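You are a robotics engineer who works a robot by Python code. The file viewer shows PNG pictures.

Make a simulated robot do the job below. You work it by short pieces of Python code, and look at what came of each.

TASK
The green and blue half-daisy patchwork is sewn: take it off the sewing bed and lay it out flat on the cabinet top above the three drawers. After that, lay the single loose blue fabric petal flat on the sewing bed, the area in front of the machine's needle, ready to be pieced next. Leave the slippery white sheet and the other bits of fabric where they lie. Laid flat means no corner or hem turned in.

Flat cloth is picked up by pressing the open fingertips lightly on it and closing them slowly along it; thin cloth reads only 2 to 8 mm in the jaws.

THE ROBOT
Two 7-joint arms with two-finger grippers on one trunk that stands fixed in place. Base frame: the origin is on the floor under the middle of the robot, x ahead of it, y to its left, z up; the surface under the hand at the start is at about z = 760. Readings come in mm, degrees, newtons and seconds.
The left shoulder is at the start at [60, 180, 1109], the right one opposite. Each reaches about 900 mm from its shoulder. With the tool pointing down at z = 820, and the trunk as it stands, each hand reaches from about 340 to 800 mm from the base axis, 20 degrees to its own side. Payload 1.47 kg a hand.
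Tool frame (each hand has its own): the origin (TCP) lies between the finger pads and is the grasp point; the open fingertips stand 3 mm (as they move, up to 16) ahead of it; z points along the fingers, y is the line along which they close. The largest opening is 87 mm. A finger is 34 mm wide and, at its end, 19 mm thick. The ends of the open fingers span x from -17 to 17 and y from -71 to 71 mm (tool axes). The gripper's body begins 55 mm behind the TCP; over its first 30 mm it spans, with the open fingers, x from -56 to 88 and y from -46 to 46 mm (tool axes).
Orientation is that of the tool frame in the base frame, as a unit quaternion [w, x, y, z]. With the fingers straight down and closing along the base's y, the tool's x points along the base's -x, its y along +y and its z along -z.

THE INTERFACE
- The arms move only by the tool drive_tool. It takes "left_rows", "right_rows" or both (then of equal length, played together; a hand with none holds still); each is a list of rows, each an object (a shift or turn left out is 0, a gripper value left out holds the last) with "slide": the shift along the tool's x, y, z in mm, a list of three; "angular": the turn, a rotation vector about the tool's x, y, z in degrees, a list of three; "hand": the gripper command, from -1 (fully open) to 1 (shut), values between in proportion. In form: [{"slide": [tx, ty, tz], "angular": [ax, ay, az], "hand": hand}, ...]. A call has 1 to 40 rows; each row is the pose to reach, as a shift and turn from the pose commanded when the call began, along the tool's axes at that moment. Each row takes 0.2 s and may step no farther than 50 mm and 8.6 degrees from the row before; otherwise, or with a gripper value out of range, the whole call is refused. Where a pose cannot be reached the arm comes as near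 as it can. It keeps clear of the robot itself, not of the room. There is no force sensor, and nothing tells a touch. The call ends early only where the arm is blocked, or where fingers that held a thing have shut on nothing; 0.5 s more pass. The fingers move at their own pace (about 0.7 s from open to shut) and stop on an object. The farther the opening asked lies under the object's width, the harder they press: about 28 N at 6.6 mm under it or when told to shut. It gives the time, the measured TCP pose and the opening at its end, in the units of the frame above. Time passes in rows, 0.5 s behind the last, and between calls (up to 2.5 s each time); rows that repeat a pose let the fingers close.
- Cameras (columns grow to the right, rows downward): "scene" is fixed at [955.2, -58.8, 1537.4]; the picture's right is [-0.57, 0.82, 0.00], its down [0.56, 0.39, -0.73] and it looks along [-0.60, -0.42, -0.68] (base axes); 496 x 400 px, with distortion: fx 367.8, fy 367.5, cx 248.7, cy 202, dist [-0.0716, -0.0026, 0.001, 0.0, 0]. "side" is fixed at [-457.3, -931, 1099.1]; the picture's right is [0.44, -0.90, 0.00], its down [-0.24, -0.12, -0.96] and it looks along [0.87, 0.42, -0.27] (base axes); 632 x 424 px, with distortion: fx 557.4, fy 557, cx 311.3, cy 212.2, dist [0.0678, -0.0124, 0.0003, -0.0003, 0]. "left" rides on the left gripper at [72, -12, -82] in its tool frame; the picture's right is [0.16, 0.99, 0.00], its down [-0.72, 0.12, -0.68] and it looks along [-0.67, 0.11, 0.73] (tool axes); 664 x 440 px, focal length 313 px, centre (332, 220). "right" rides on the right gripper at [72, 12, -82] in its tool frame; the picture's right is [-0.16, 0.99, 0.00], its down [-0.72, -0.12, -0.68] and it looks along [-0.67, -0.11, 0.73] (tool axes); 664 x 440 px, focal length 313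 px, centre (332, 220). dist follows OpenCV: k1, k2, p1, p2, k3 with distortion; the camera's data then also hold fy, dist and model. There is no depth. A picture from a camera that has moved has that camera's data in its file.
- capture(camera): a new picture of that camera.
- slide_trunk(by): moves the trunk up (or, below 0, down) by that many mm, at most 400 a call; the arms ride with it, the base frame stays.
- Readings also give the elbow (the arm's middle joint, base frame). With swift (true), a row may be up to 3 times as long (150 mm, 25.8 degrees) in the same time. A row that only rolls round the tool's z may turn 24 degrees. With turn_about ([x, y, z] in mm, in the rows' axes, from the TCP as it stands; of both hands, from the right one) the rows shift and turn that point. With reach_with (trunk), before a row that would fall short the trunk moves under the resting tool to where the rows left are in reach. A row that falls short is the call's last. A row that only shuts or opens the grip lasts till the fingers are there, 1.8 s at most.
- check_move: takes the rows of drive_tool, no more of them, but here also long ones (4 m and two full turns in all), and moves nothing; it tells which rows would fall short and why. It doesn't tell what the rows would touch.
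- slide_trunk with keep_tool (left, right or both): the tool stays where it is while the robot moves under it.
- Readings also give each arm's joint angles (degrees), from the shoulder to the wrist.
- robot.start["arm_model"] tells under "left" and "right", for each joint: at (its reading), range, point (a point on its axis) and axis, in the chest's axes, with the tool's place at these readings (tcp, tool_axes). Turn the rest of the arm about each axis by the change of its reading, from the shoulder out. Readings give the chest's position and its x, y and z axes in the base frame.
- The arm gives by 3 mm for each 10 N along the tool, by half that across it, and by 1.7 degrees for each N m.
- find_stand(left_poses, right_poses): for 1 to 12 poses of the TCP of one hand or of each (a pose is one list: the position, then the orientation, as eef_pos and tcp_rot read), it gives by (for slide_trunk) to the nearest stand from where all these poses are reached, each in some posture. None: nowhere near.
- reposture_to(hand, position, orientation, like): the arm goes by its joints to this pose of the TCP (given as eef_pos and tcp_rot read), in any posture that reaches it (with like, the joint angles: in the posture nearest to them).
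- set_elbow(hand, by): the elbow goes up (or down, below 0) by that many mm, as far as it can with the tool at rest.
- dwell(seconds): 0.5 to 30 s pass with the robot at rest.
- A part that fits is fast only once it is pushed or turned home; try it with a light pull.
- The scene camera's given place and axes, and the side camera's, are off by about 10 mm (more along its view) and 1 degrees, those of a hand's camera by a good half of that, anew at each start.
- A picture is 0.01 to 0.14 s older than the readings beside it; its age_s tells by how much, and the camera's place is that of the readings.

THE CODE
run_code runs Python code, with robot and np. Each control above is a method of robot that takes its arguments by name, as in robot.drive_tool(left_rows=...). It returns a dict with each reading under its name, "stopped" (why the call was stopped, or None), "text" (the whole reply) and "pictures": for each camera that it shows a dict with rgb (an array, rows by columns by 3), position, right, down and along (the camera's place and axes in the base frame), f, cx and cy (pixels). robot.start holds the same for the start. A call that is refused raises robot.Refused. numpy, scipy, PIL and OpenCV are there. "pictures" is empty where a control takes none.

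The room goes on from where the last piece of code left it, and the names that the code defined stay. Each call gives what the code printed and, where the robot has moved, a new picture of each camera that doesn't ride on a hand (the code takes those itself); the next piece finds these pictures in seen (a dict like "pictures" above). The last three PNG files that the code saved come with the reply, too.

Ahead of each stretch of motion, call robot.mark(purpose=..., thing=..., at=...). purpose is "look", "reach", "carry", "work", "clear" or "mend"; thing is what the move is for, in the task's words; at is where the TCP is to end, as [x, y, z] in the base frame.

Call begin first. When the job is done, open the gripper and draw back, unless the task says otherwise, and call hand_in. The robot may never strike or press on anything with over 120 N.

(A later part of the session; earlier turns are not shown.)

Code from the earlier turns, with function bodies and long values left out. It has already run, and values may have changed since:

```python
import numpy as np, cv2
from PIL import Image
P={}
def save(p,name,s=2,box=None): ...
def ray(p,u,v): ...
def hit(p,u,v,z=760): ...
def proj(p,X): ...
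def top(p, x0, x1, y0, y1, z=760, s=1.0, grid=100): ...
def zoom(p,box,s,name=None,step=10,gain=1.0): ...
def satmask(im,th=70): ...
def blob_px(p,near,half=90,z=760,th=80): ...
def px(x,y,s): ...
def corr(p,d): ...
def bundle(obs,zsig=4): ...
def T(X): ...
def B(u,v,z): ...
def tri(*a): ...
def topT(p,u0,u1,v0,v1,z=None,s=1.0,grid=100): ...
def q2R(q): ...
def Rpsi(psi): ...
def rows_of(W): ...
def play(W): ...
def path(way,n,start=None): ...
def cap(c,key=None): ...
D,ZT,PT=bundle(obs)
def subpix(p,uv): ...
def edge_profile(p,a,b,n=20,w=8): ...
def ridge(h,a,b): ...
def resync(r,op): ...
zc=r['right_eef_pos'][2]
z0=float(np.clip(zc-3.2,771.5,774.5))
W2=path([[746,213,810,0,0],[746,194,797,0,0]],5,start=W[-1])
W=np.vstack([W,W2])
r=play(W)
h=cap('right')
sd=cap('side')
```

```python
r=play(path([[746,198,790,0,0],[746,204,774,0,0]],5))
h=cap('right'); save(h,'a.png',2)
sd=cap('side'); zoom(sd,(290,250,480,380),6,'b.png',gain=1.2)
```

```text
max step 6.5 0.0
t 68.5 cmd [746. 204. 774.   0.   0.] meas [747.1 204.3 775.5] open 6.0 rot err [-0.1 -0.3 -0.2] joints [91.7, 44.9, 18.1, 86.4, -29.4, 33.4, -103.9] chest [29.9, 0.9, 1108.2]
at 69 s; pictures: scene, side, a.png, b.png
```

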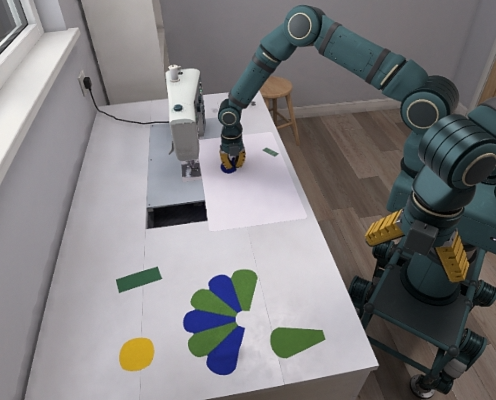

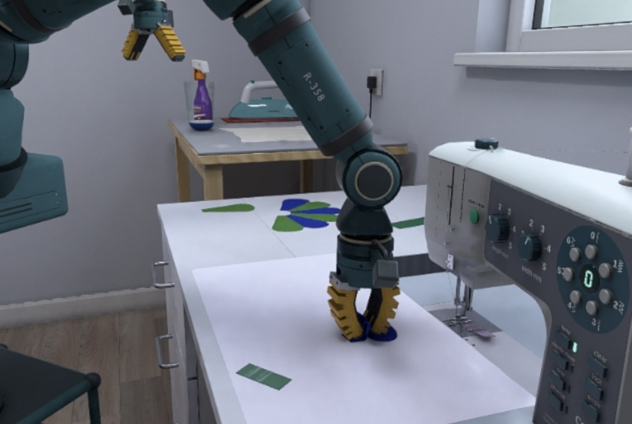

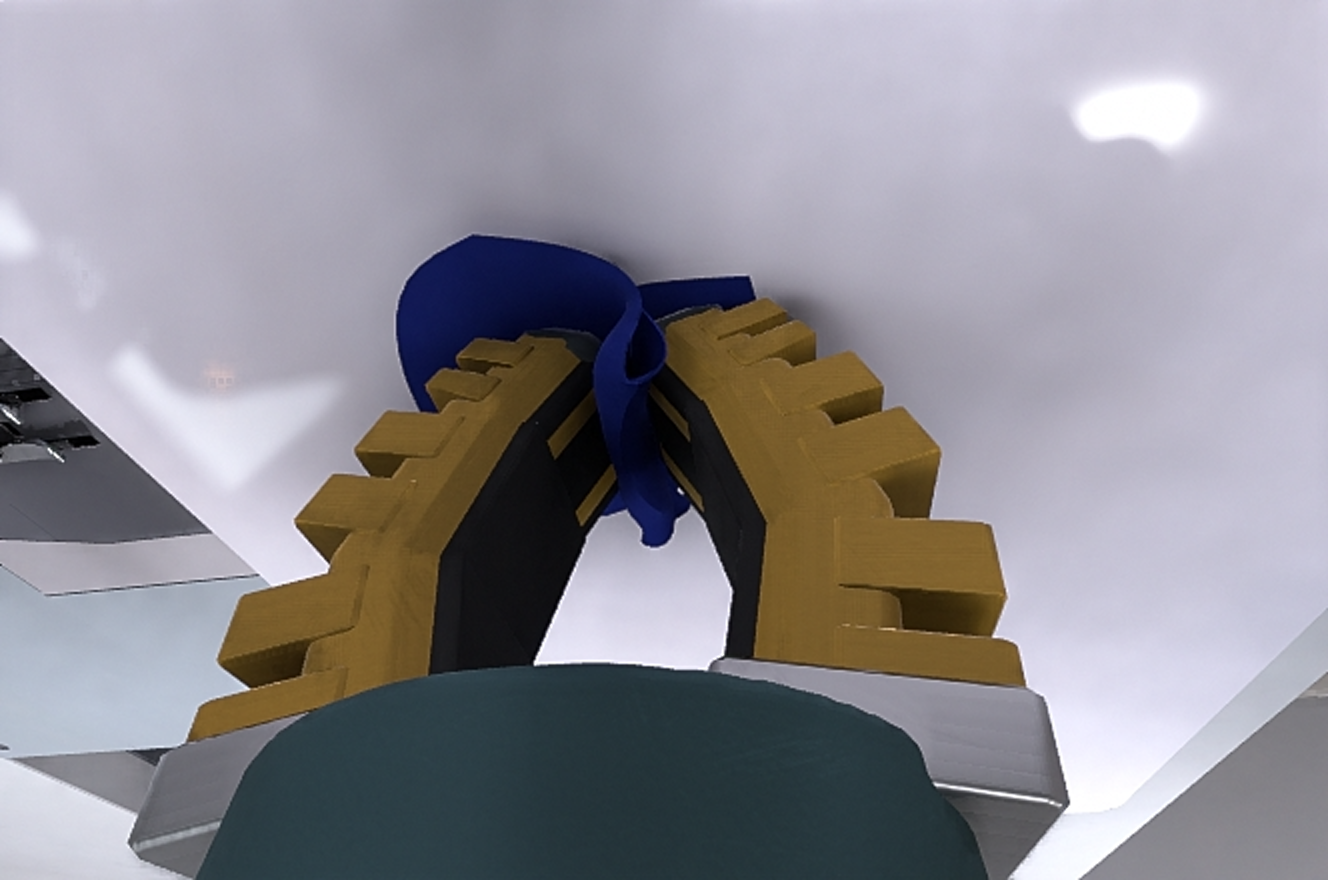

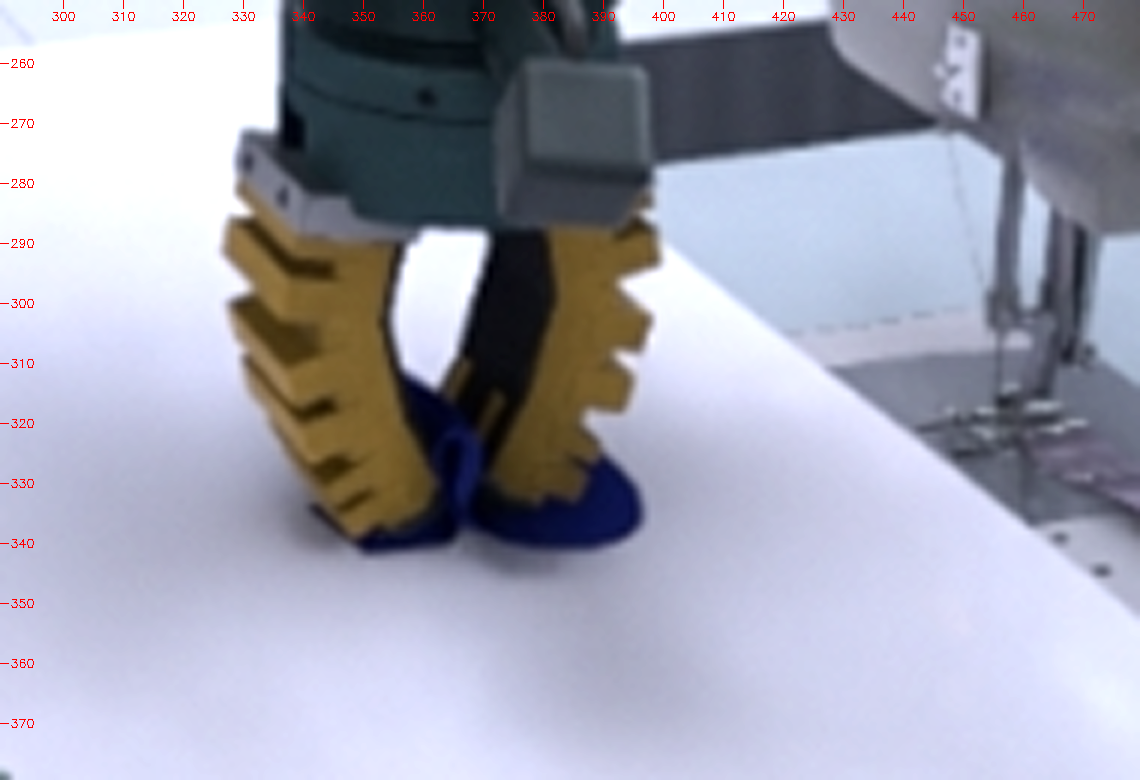

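```python
robot.mark(purpose='work',thing='loose blue fabric petal',at=[float(a) for a in B(746,204,776)])
W=[[746,204,z,0,o] for z,o in [(773.2,12),(773.4,21),(773.6,30),(773.8,39),(773.8,47),(773.6,54)]]
r=play(W)
h=cap('right'); save(h,'a.png',2)
sd=cap('side'); zoom(sd,(290,250,480,380),6,'b.png',gain=1.2)
```

```text
t 77.1 cmd [746.  204.  773.6   0.   54. ] meas [747.6 204.1 776. ] open 55.0 rot err [ 0.2  0.2 -0.3] joints [91.5, 44.8, 17.8, 86.6, -29.7, 33.0, -103.7] chest [29.9, 1.2, 1108.1]
at 77 s; pictures: scene, side, a.png, b.png
```

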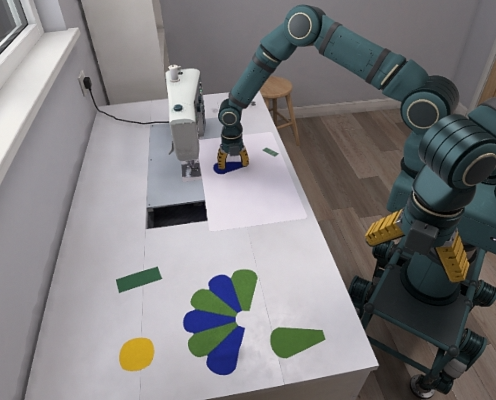

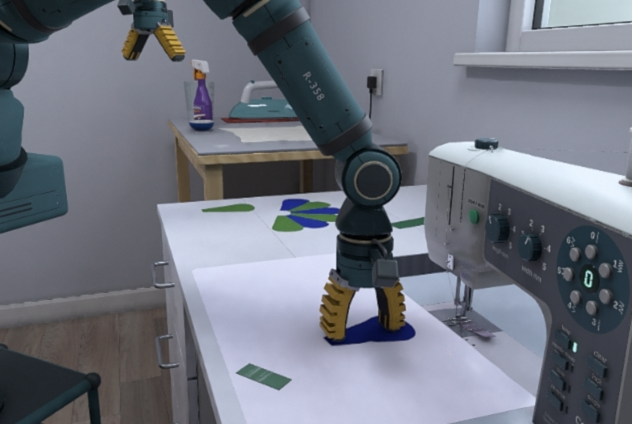

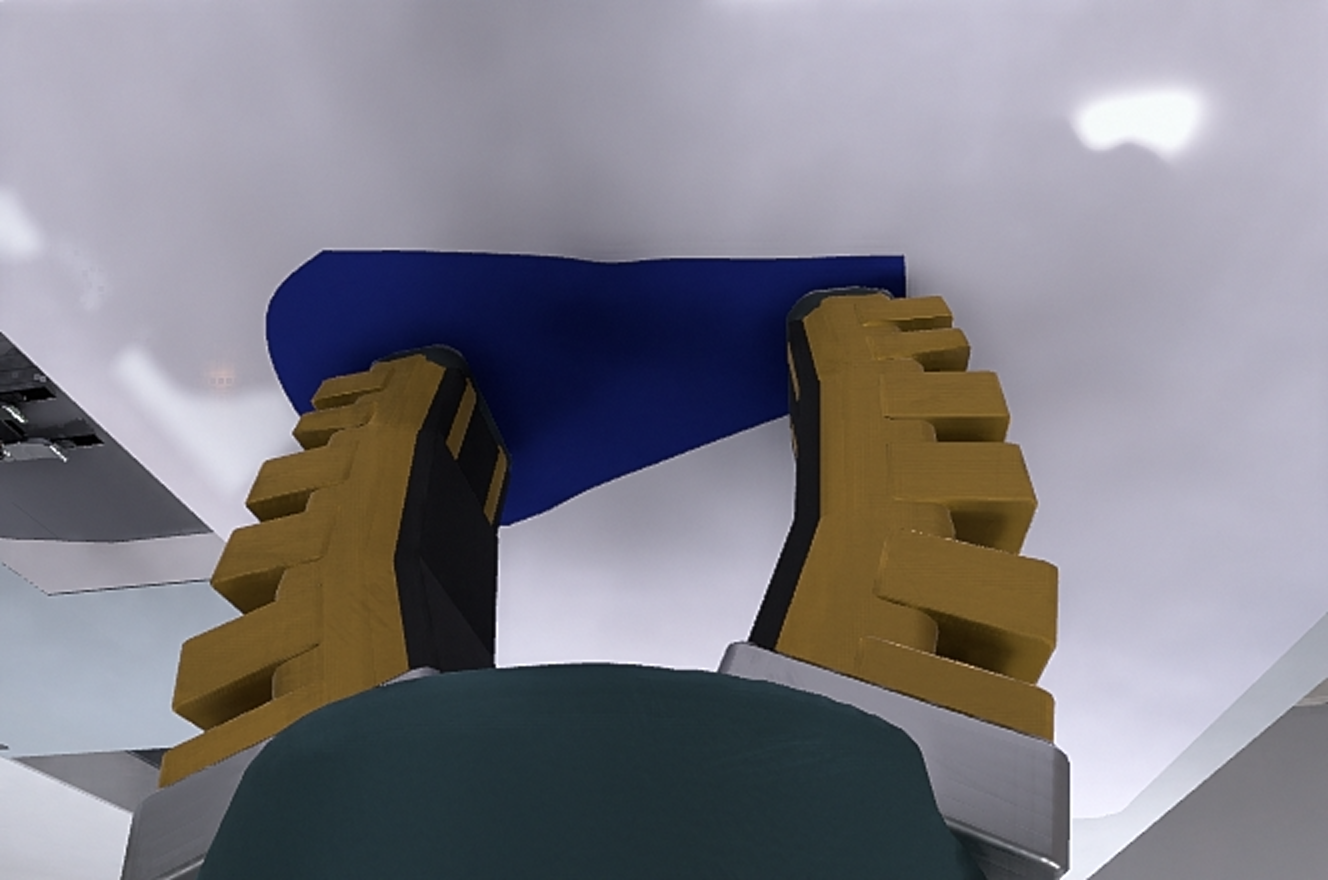

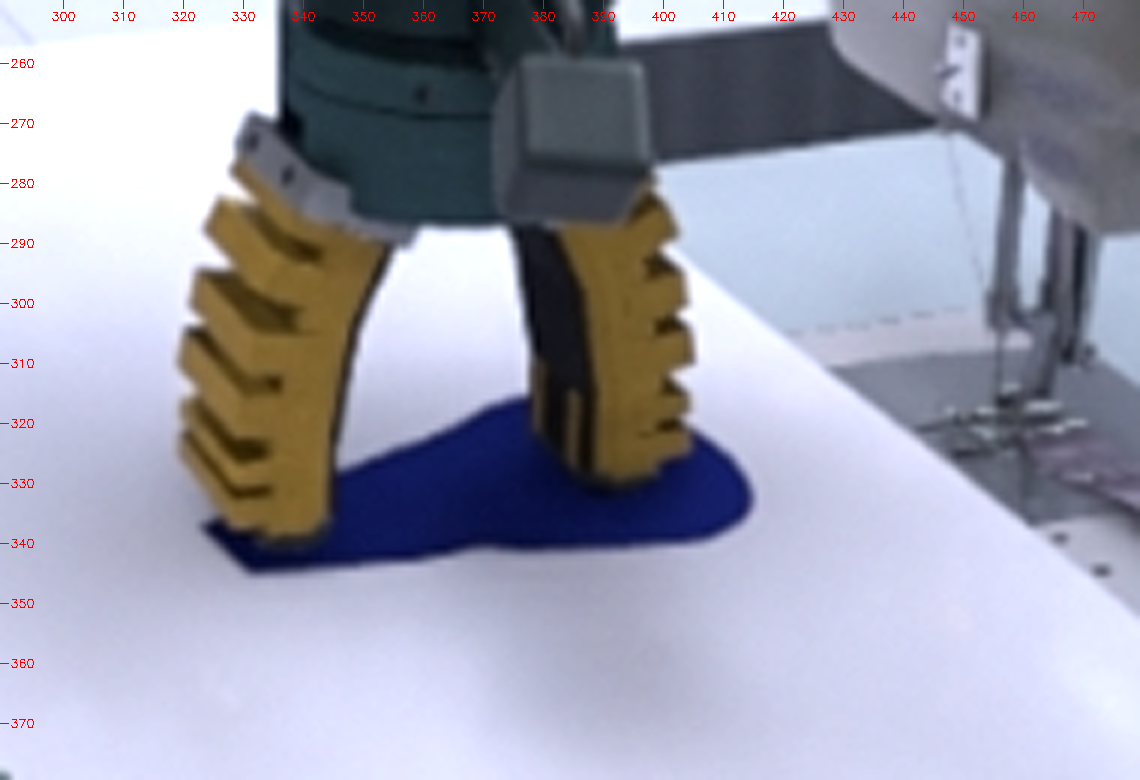

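```python
robot.mark(purpose='clear',thing='loose blue fabric petal',at=[float(a) for a in B(735,150,900)])
r=play(path([[746,204,805,0,54],[735,150,900,0,87]],8))
h=cap('right'); save(h,'a.png',2)
sd=cap('side'); zoom(sd,(300,280,480,370),7,'b.png',gain=1.2)
sc=cap('scene'); Image.fromarray(np.vstack([topT(corr(P['scene'],D['scene']),-30,1000,-20,600,s=1.2),topT(sc,-30,1000,-20,600,s=1.2)])).save('c.png')
```

```text
max step 24.1 0.0
t 79.1 cmd [735. 150. 900.   0.  87.] meas [737.3 151.  900.2] open 87.4 rot err [-0.3  0.1 -0.3] joints [99.7, 24.7, 23.3, 102.9, -22.6, 36.4, -109.3] chest [30.0, 0.7, 1108.1]
at 79 s; pictures: scene, side, a.png, b.png, c.png
```

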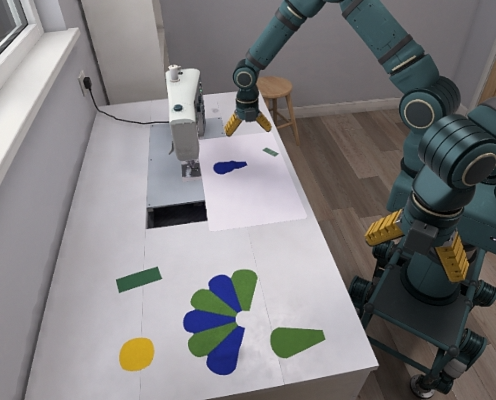

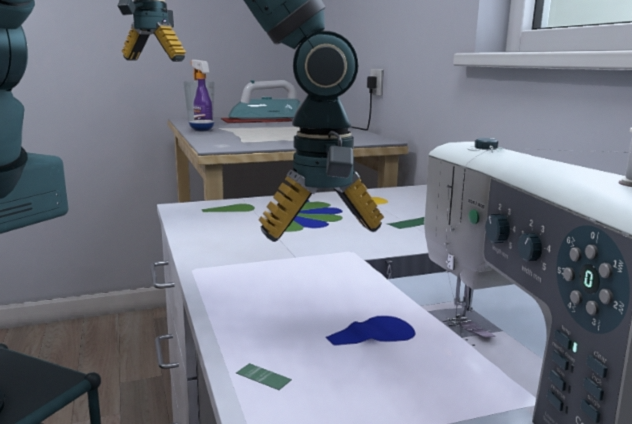

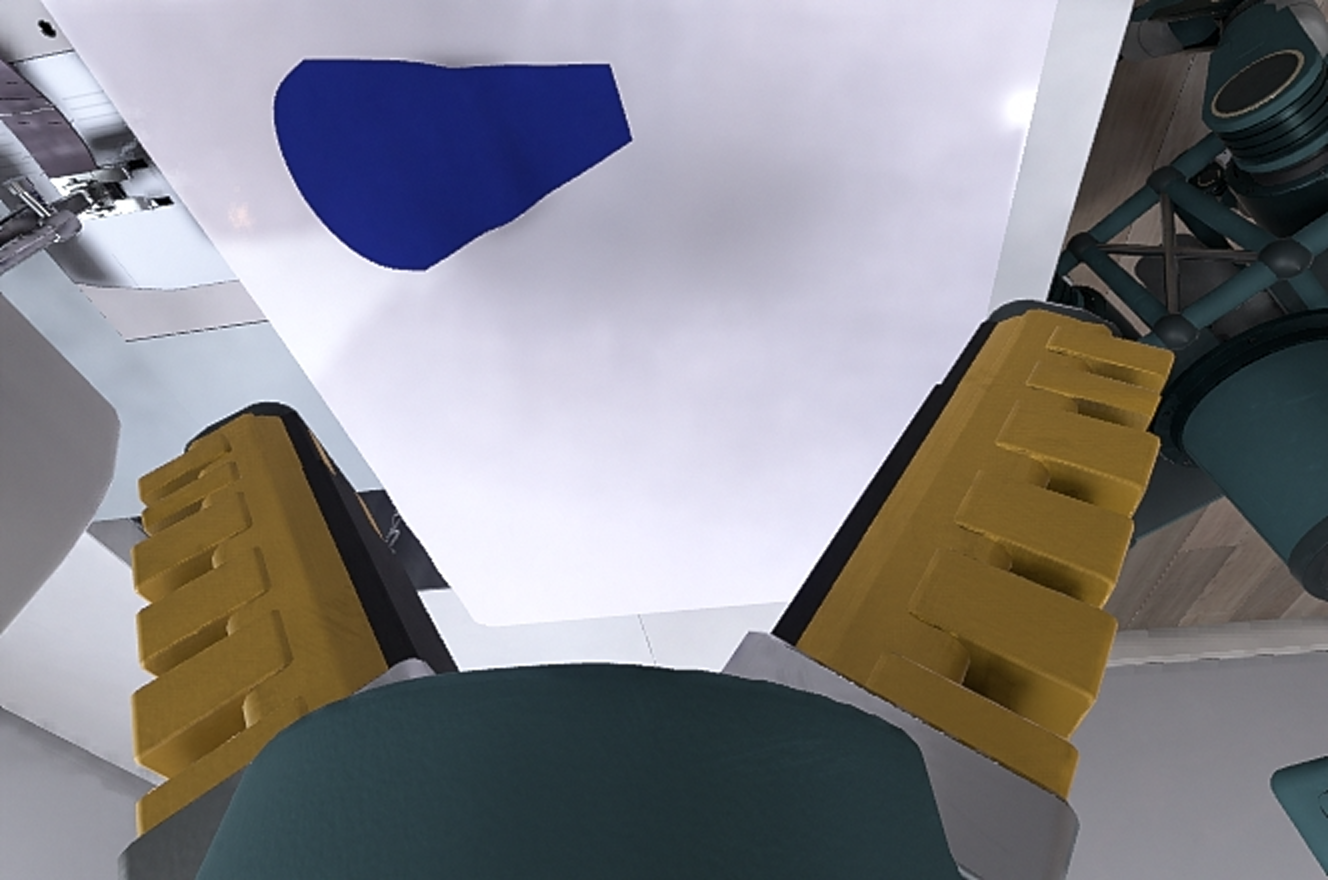

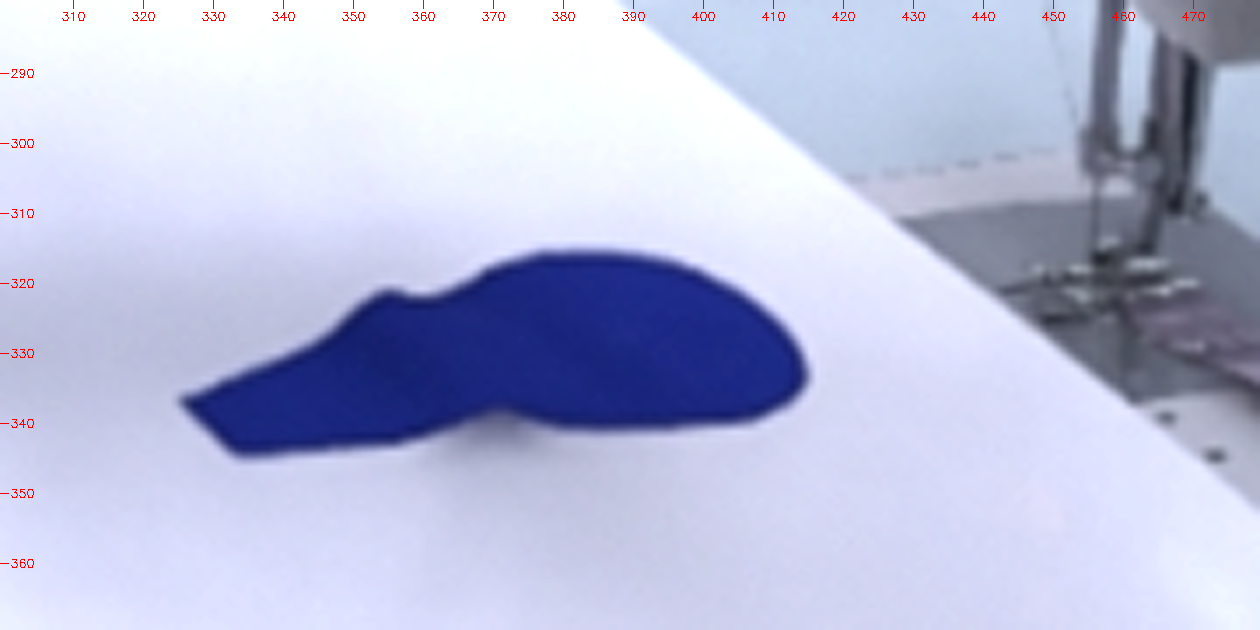

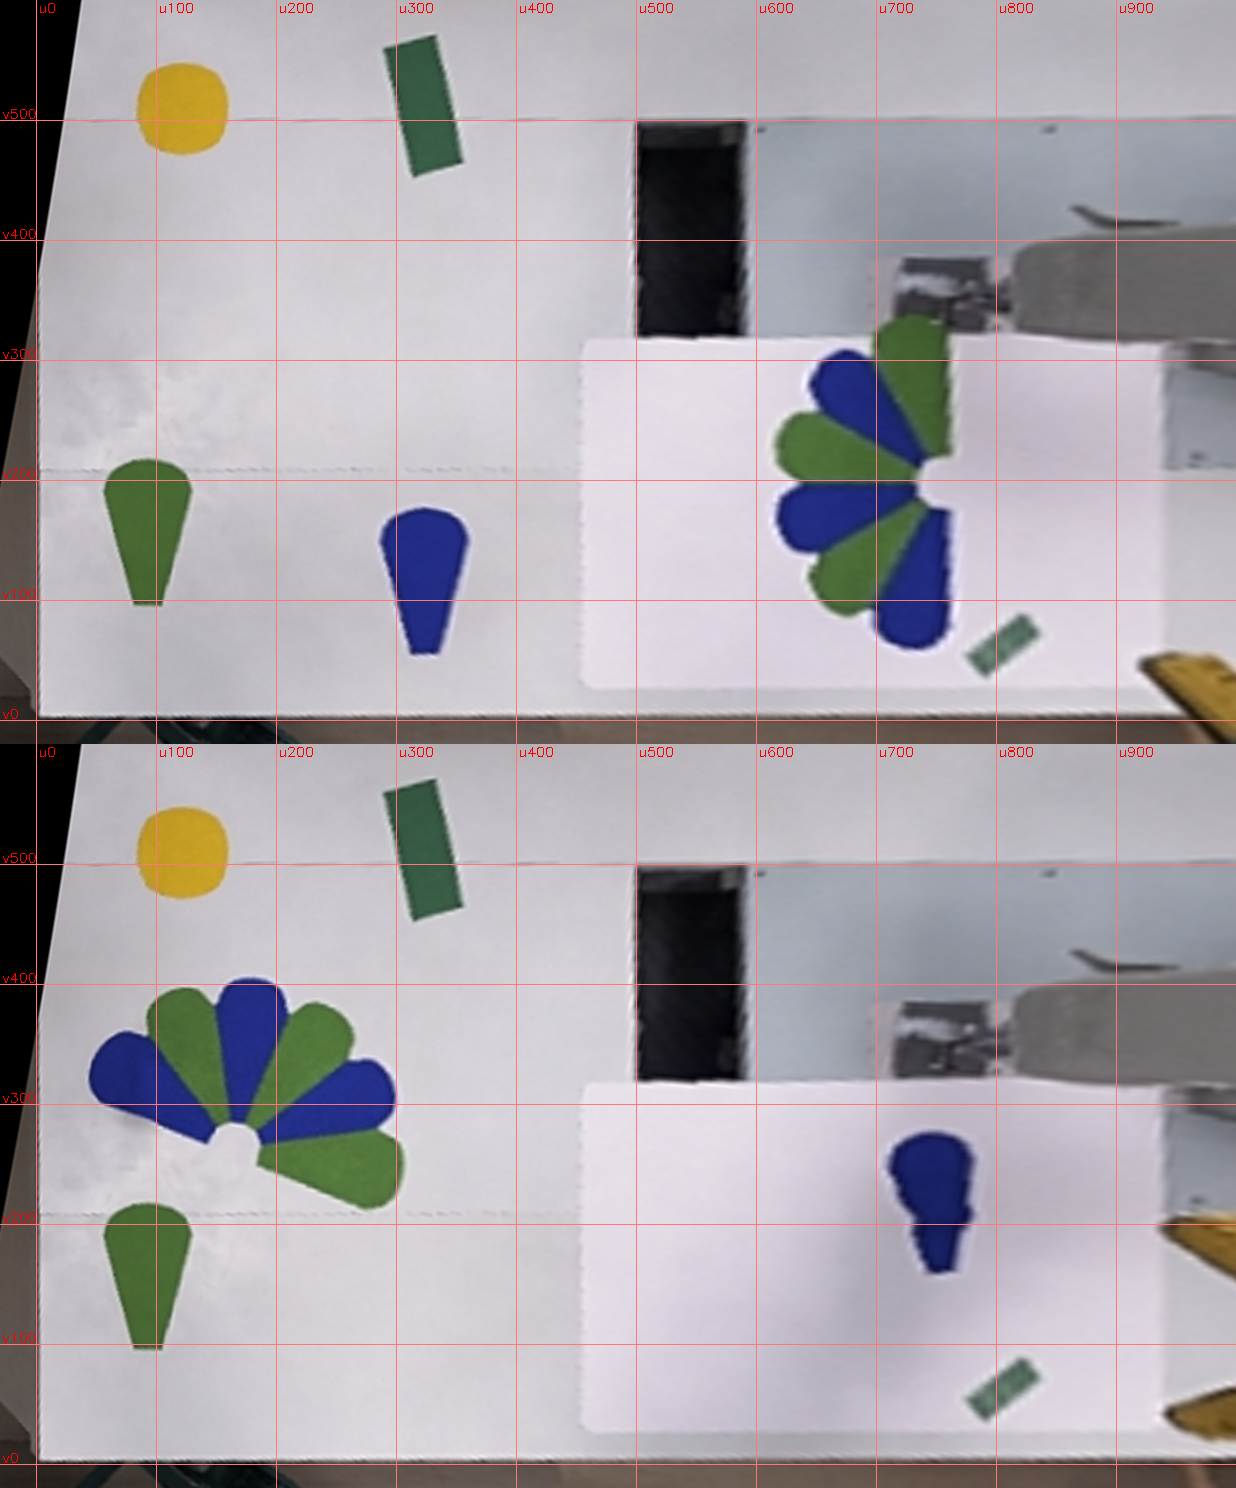

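```python
def area(p,box,seed,s=3):
    im=topT(p,*box,s=s,grid=0).astype(int); g=im.min(2)
    lo=np.percentile(g,8); hi=np.percentile(g,75)
    n,lab,st,ce=cv2.connectedComponentsWithStats((g<(lo+hi)/2).astype(np.uint8))
    i=lab[int((box[3]-seed[1])*s),int((seed[0]-box[0])*s)]
    return round(st[i,4]/s/s),np.array([box[0]+ce[i][0]/s,box[3]-ce[i][1]/s])
s0=corr(P['scene'],D['scene']); d0=corr(P['side'],D['side'])
print('patchwork start',area(d0,(600,775,40,336),(680,190)),'now',area(sc,(25,330,190,425),(180,340)))
print('petal start',area(s0,(270,380,40,200),(323,130)),'now',area(h,(690,778,140,295),(745,240)),area(sc,(690,800,140,295),(745,240)))
ridge(sd,(333.5,344.7),(407,339.8))
lf=cap('left'); ridge(lf,(121.5,68),(166,137))
zoom(lf,(0,0,260,200),4,'a.png')
Image.fromarray(np.hstack([zoom(P['side'],(420,130,632,424),3),zoom(sd,(420,130,632,424),3)])).save('b.png')
```

```text
patchwork start (30254, array([699.1, 197.8])) now (29536, array([186.8, 315.8]))
petal start (6143, array([323.5, 123.5])) now (5929, array([746. , 222.8])) (5764, array([748.7, 225.3]))
chord 93.6 [0.1, 0.4, 0.4, 0.7, 0.6, 0.5, 1.0, 2.0, 3.2, 4.3, 4.9, 3.1, 1.7, 1.1, 0.6, 0.4, 0.2, 0.4, 0.4, 0.3]
chord 95.9 [1.9, 1.7, 1.7, 1.5, 1.9, 1.7, 1.7, 1.8, 2.0, 3.1, 5.4, 6.7, 7.2, 7.1, 5.8, 4.2, 2.6, 1.4, 1.0, 0.5]
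at 79 s; pictures: a.png, b.png
```

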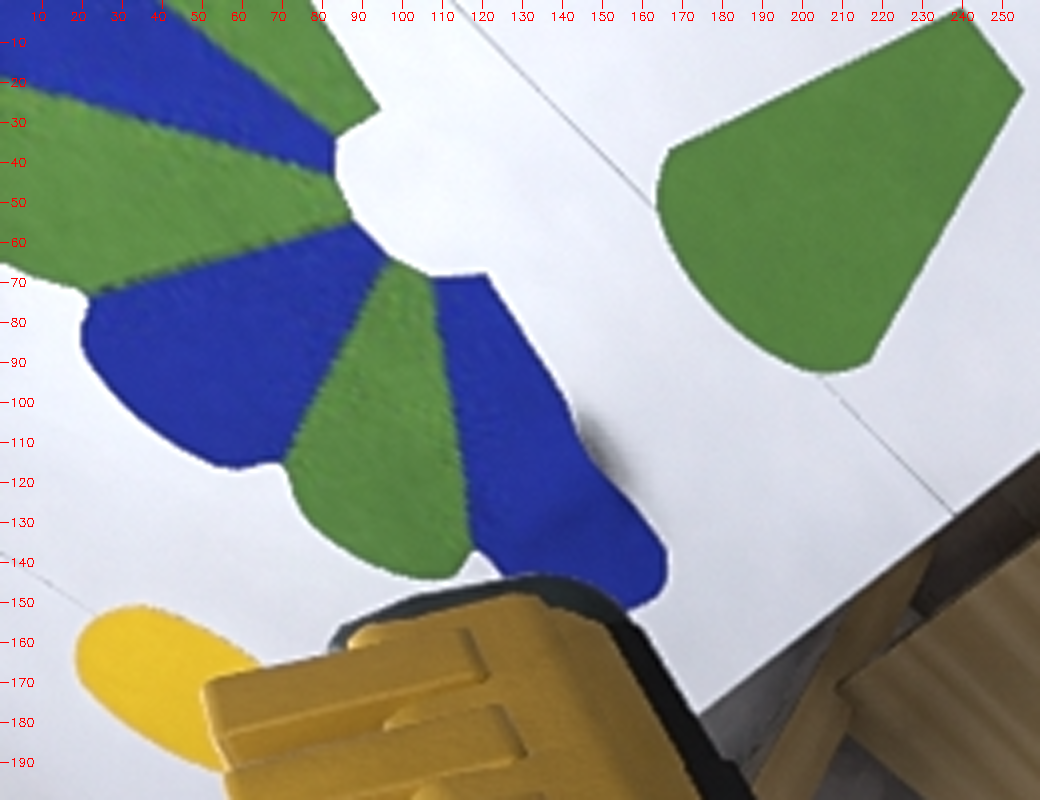

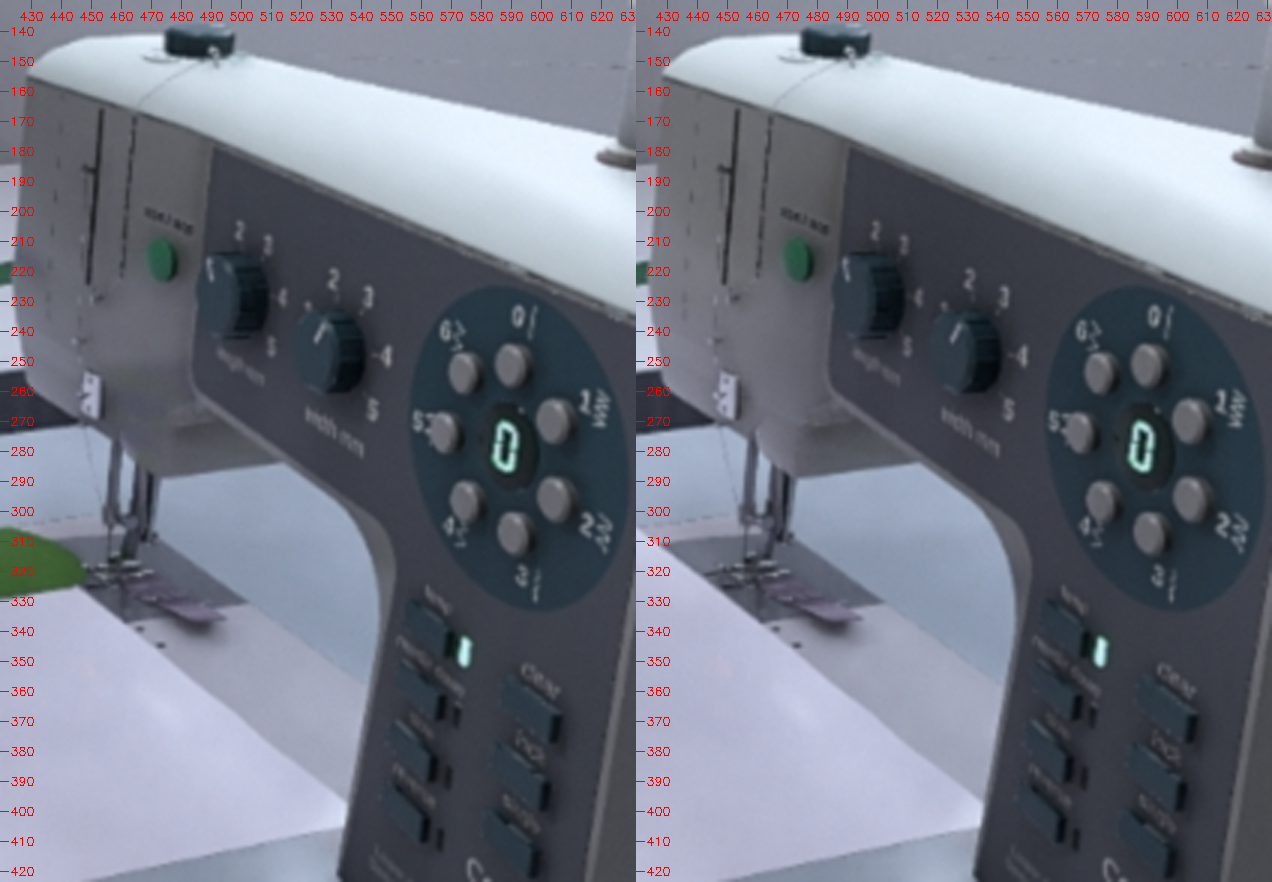

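Request:
hand_in()

```text
Handed in.
```

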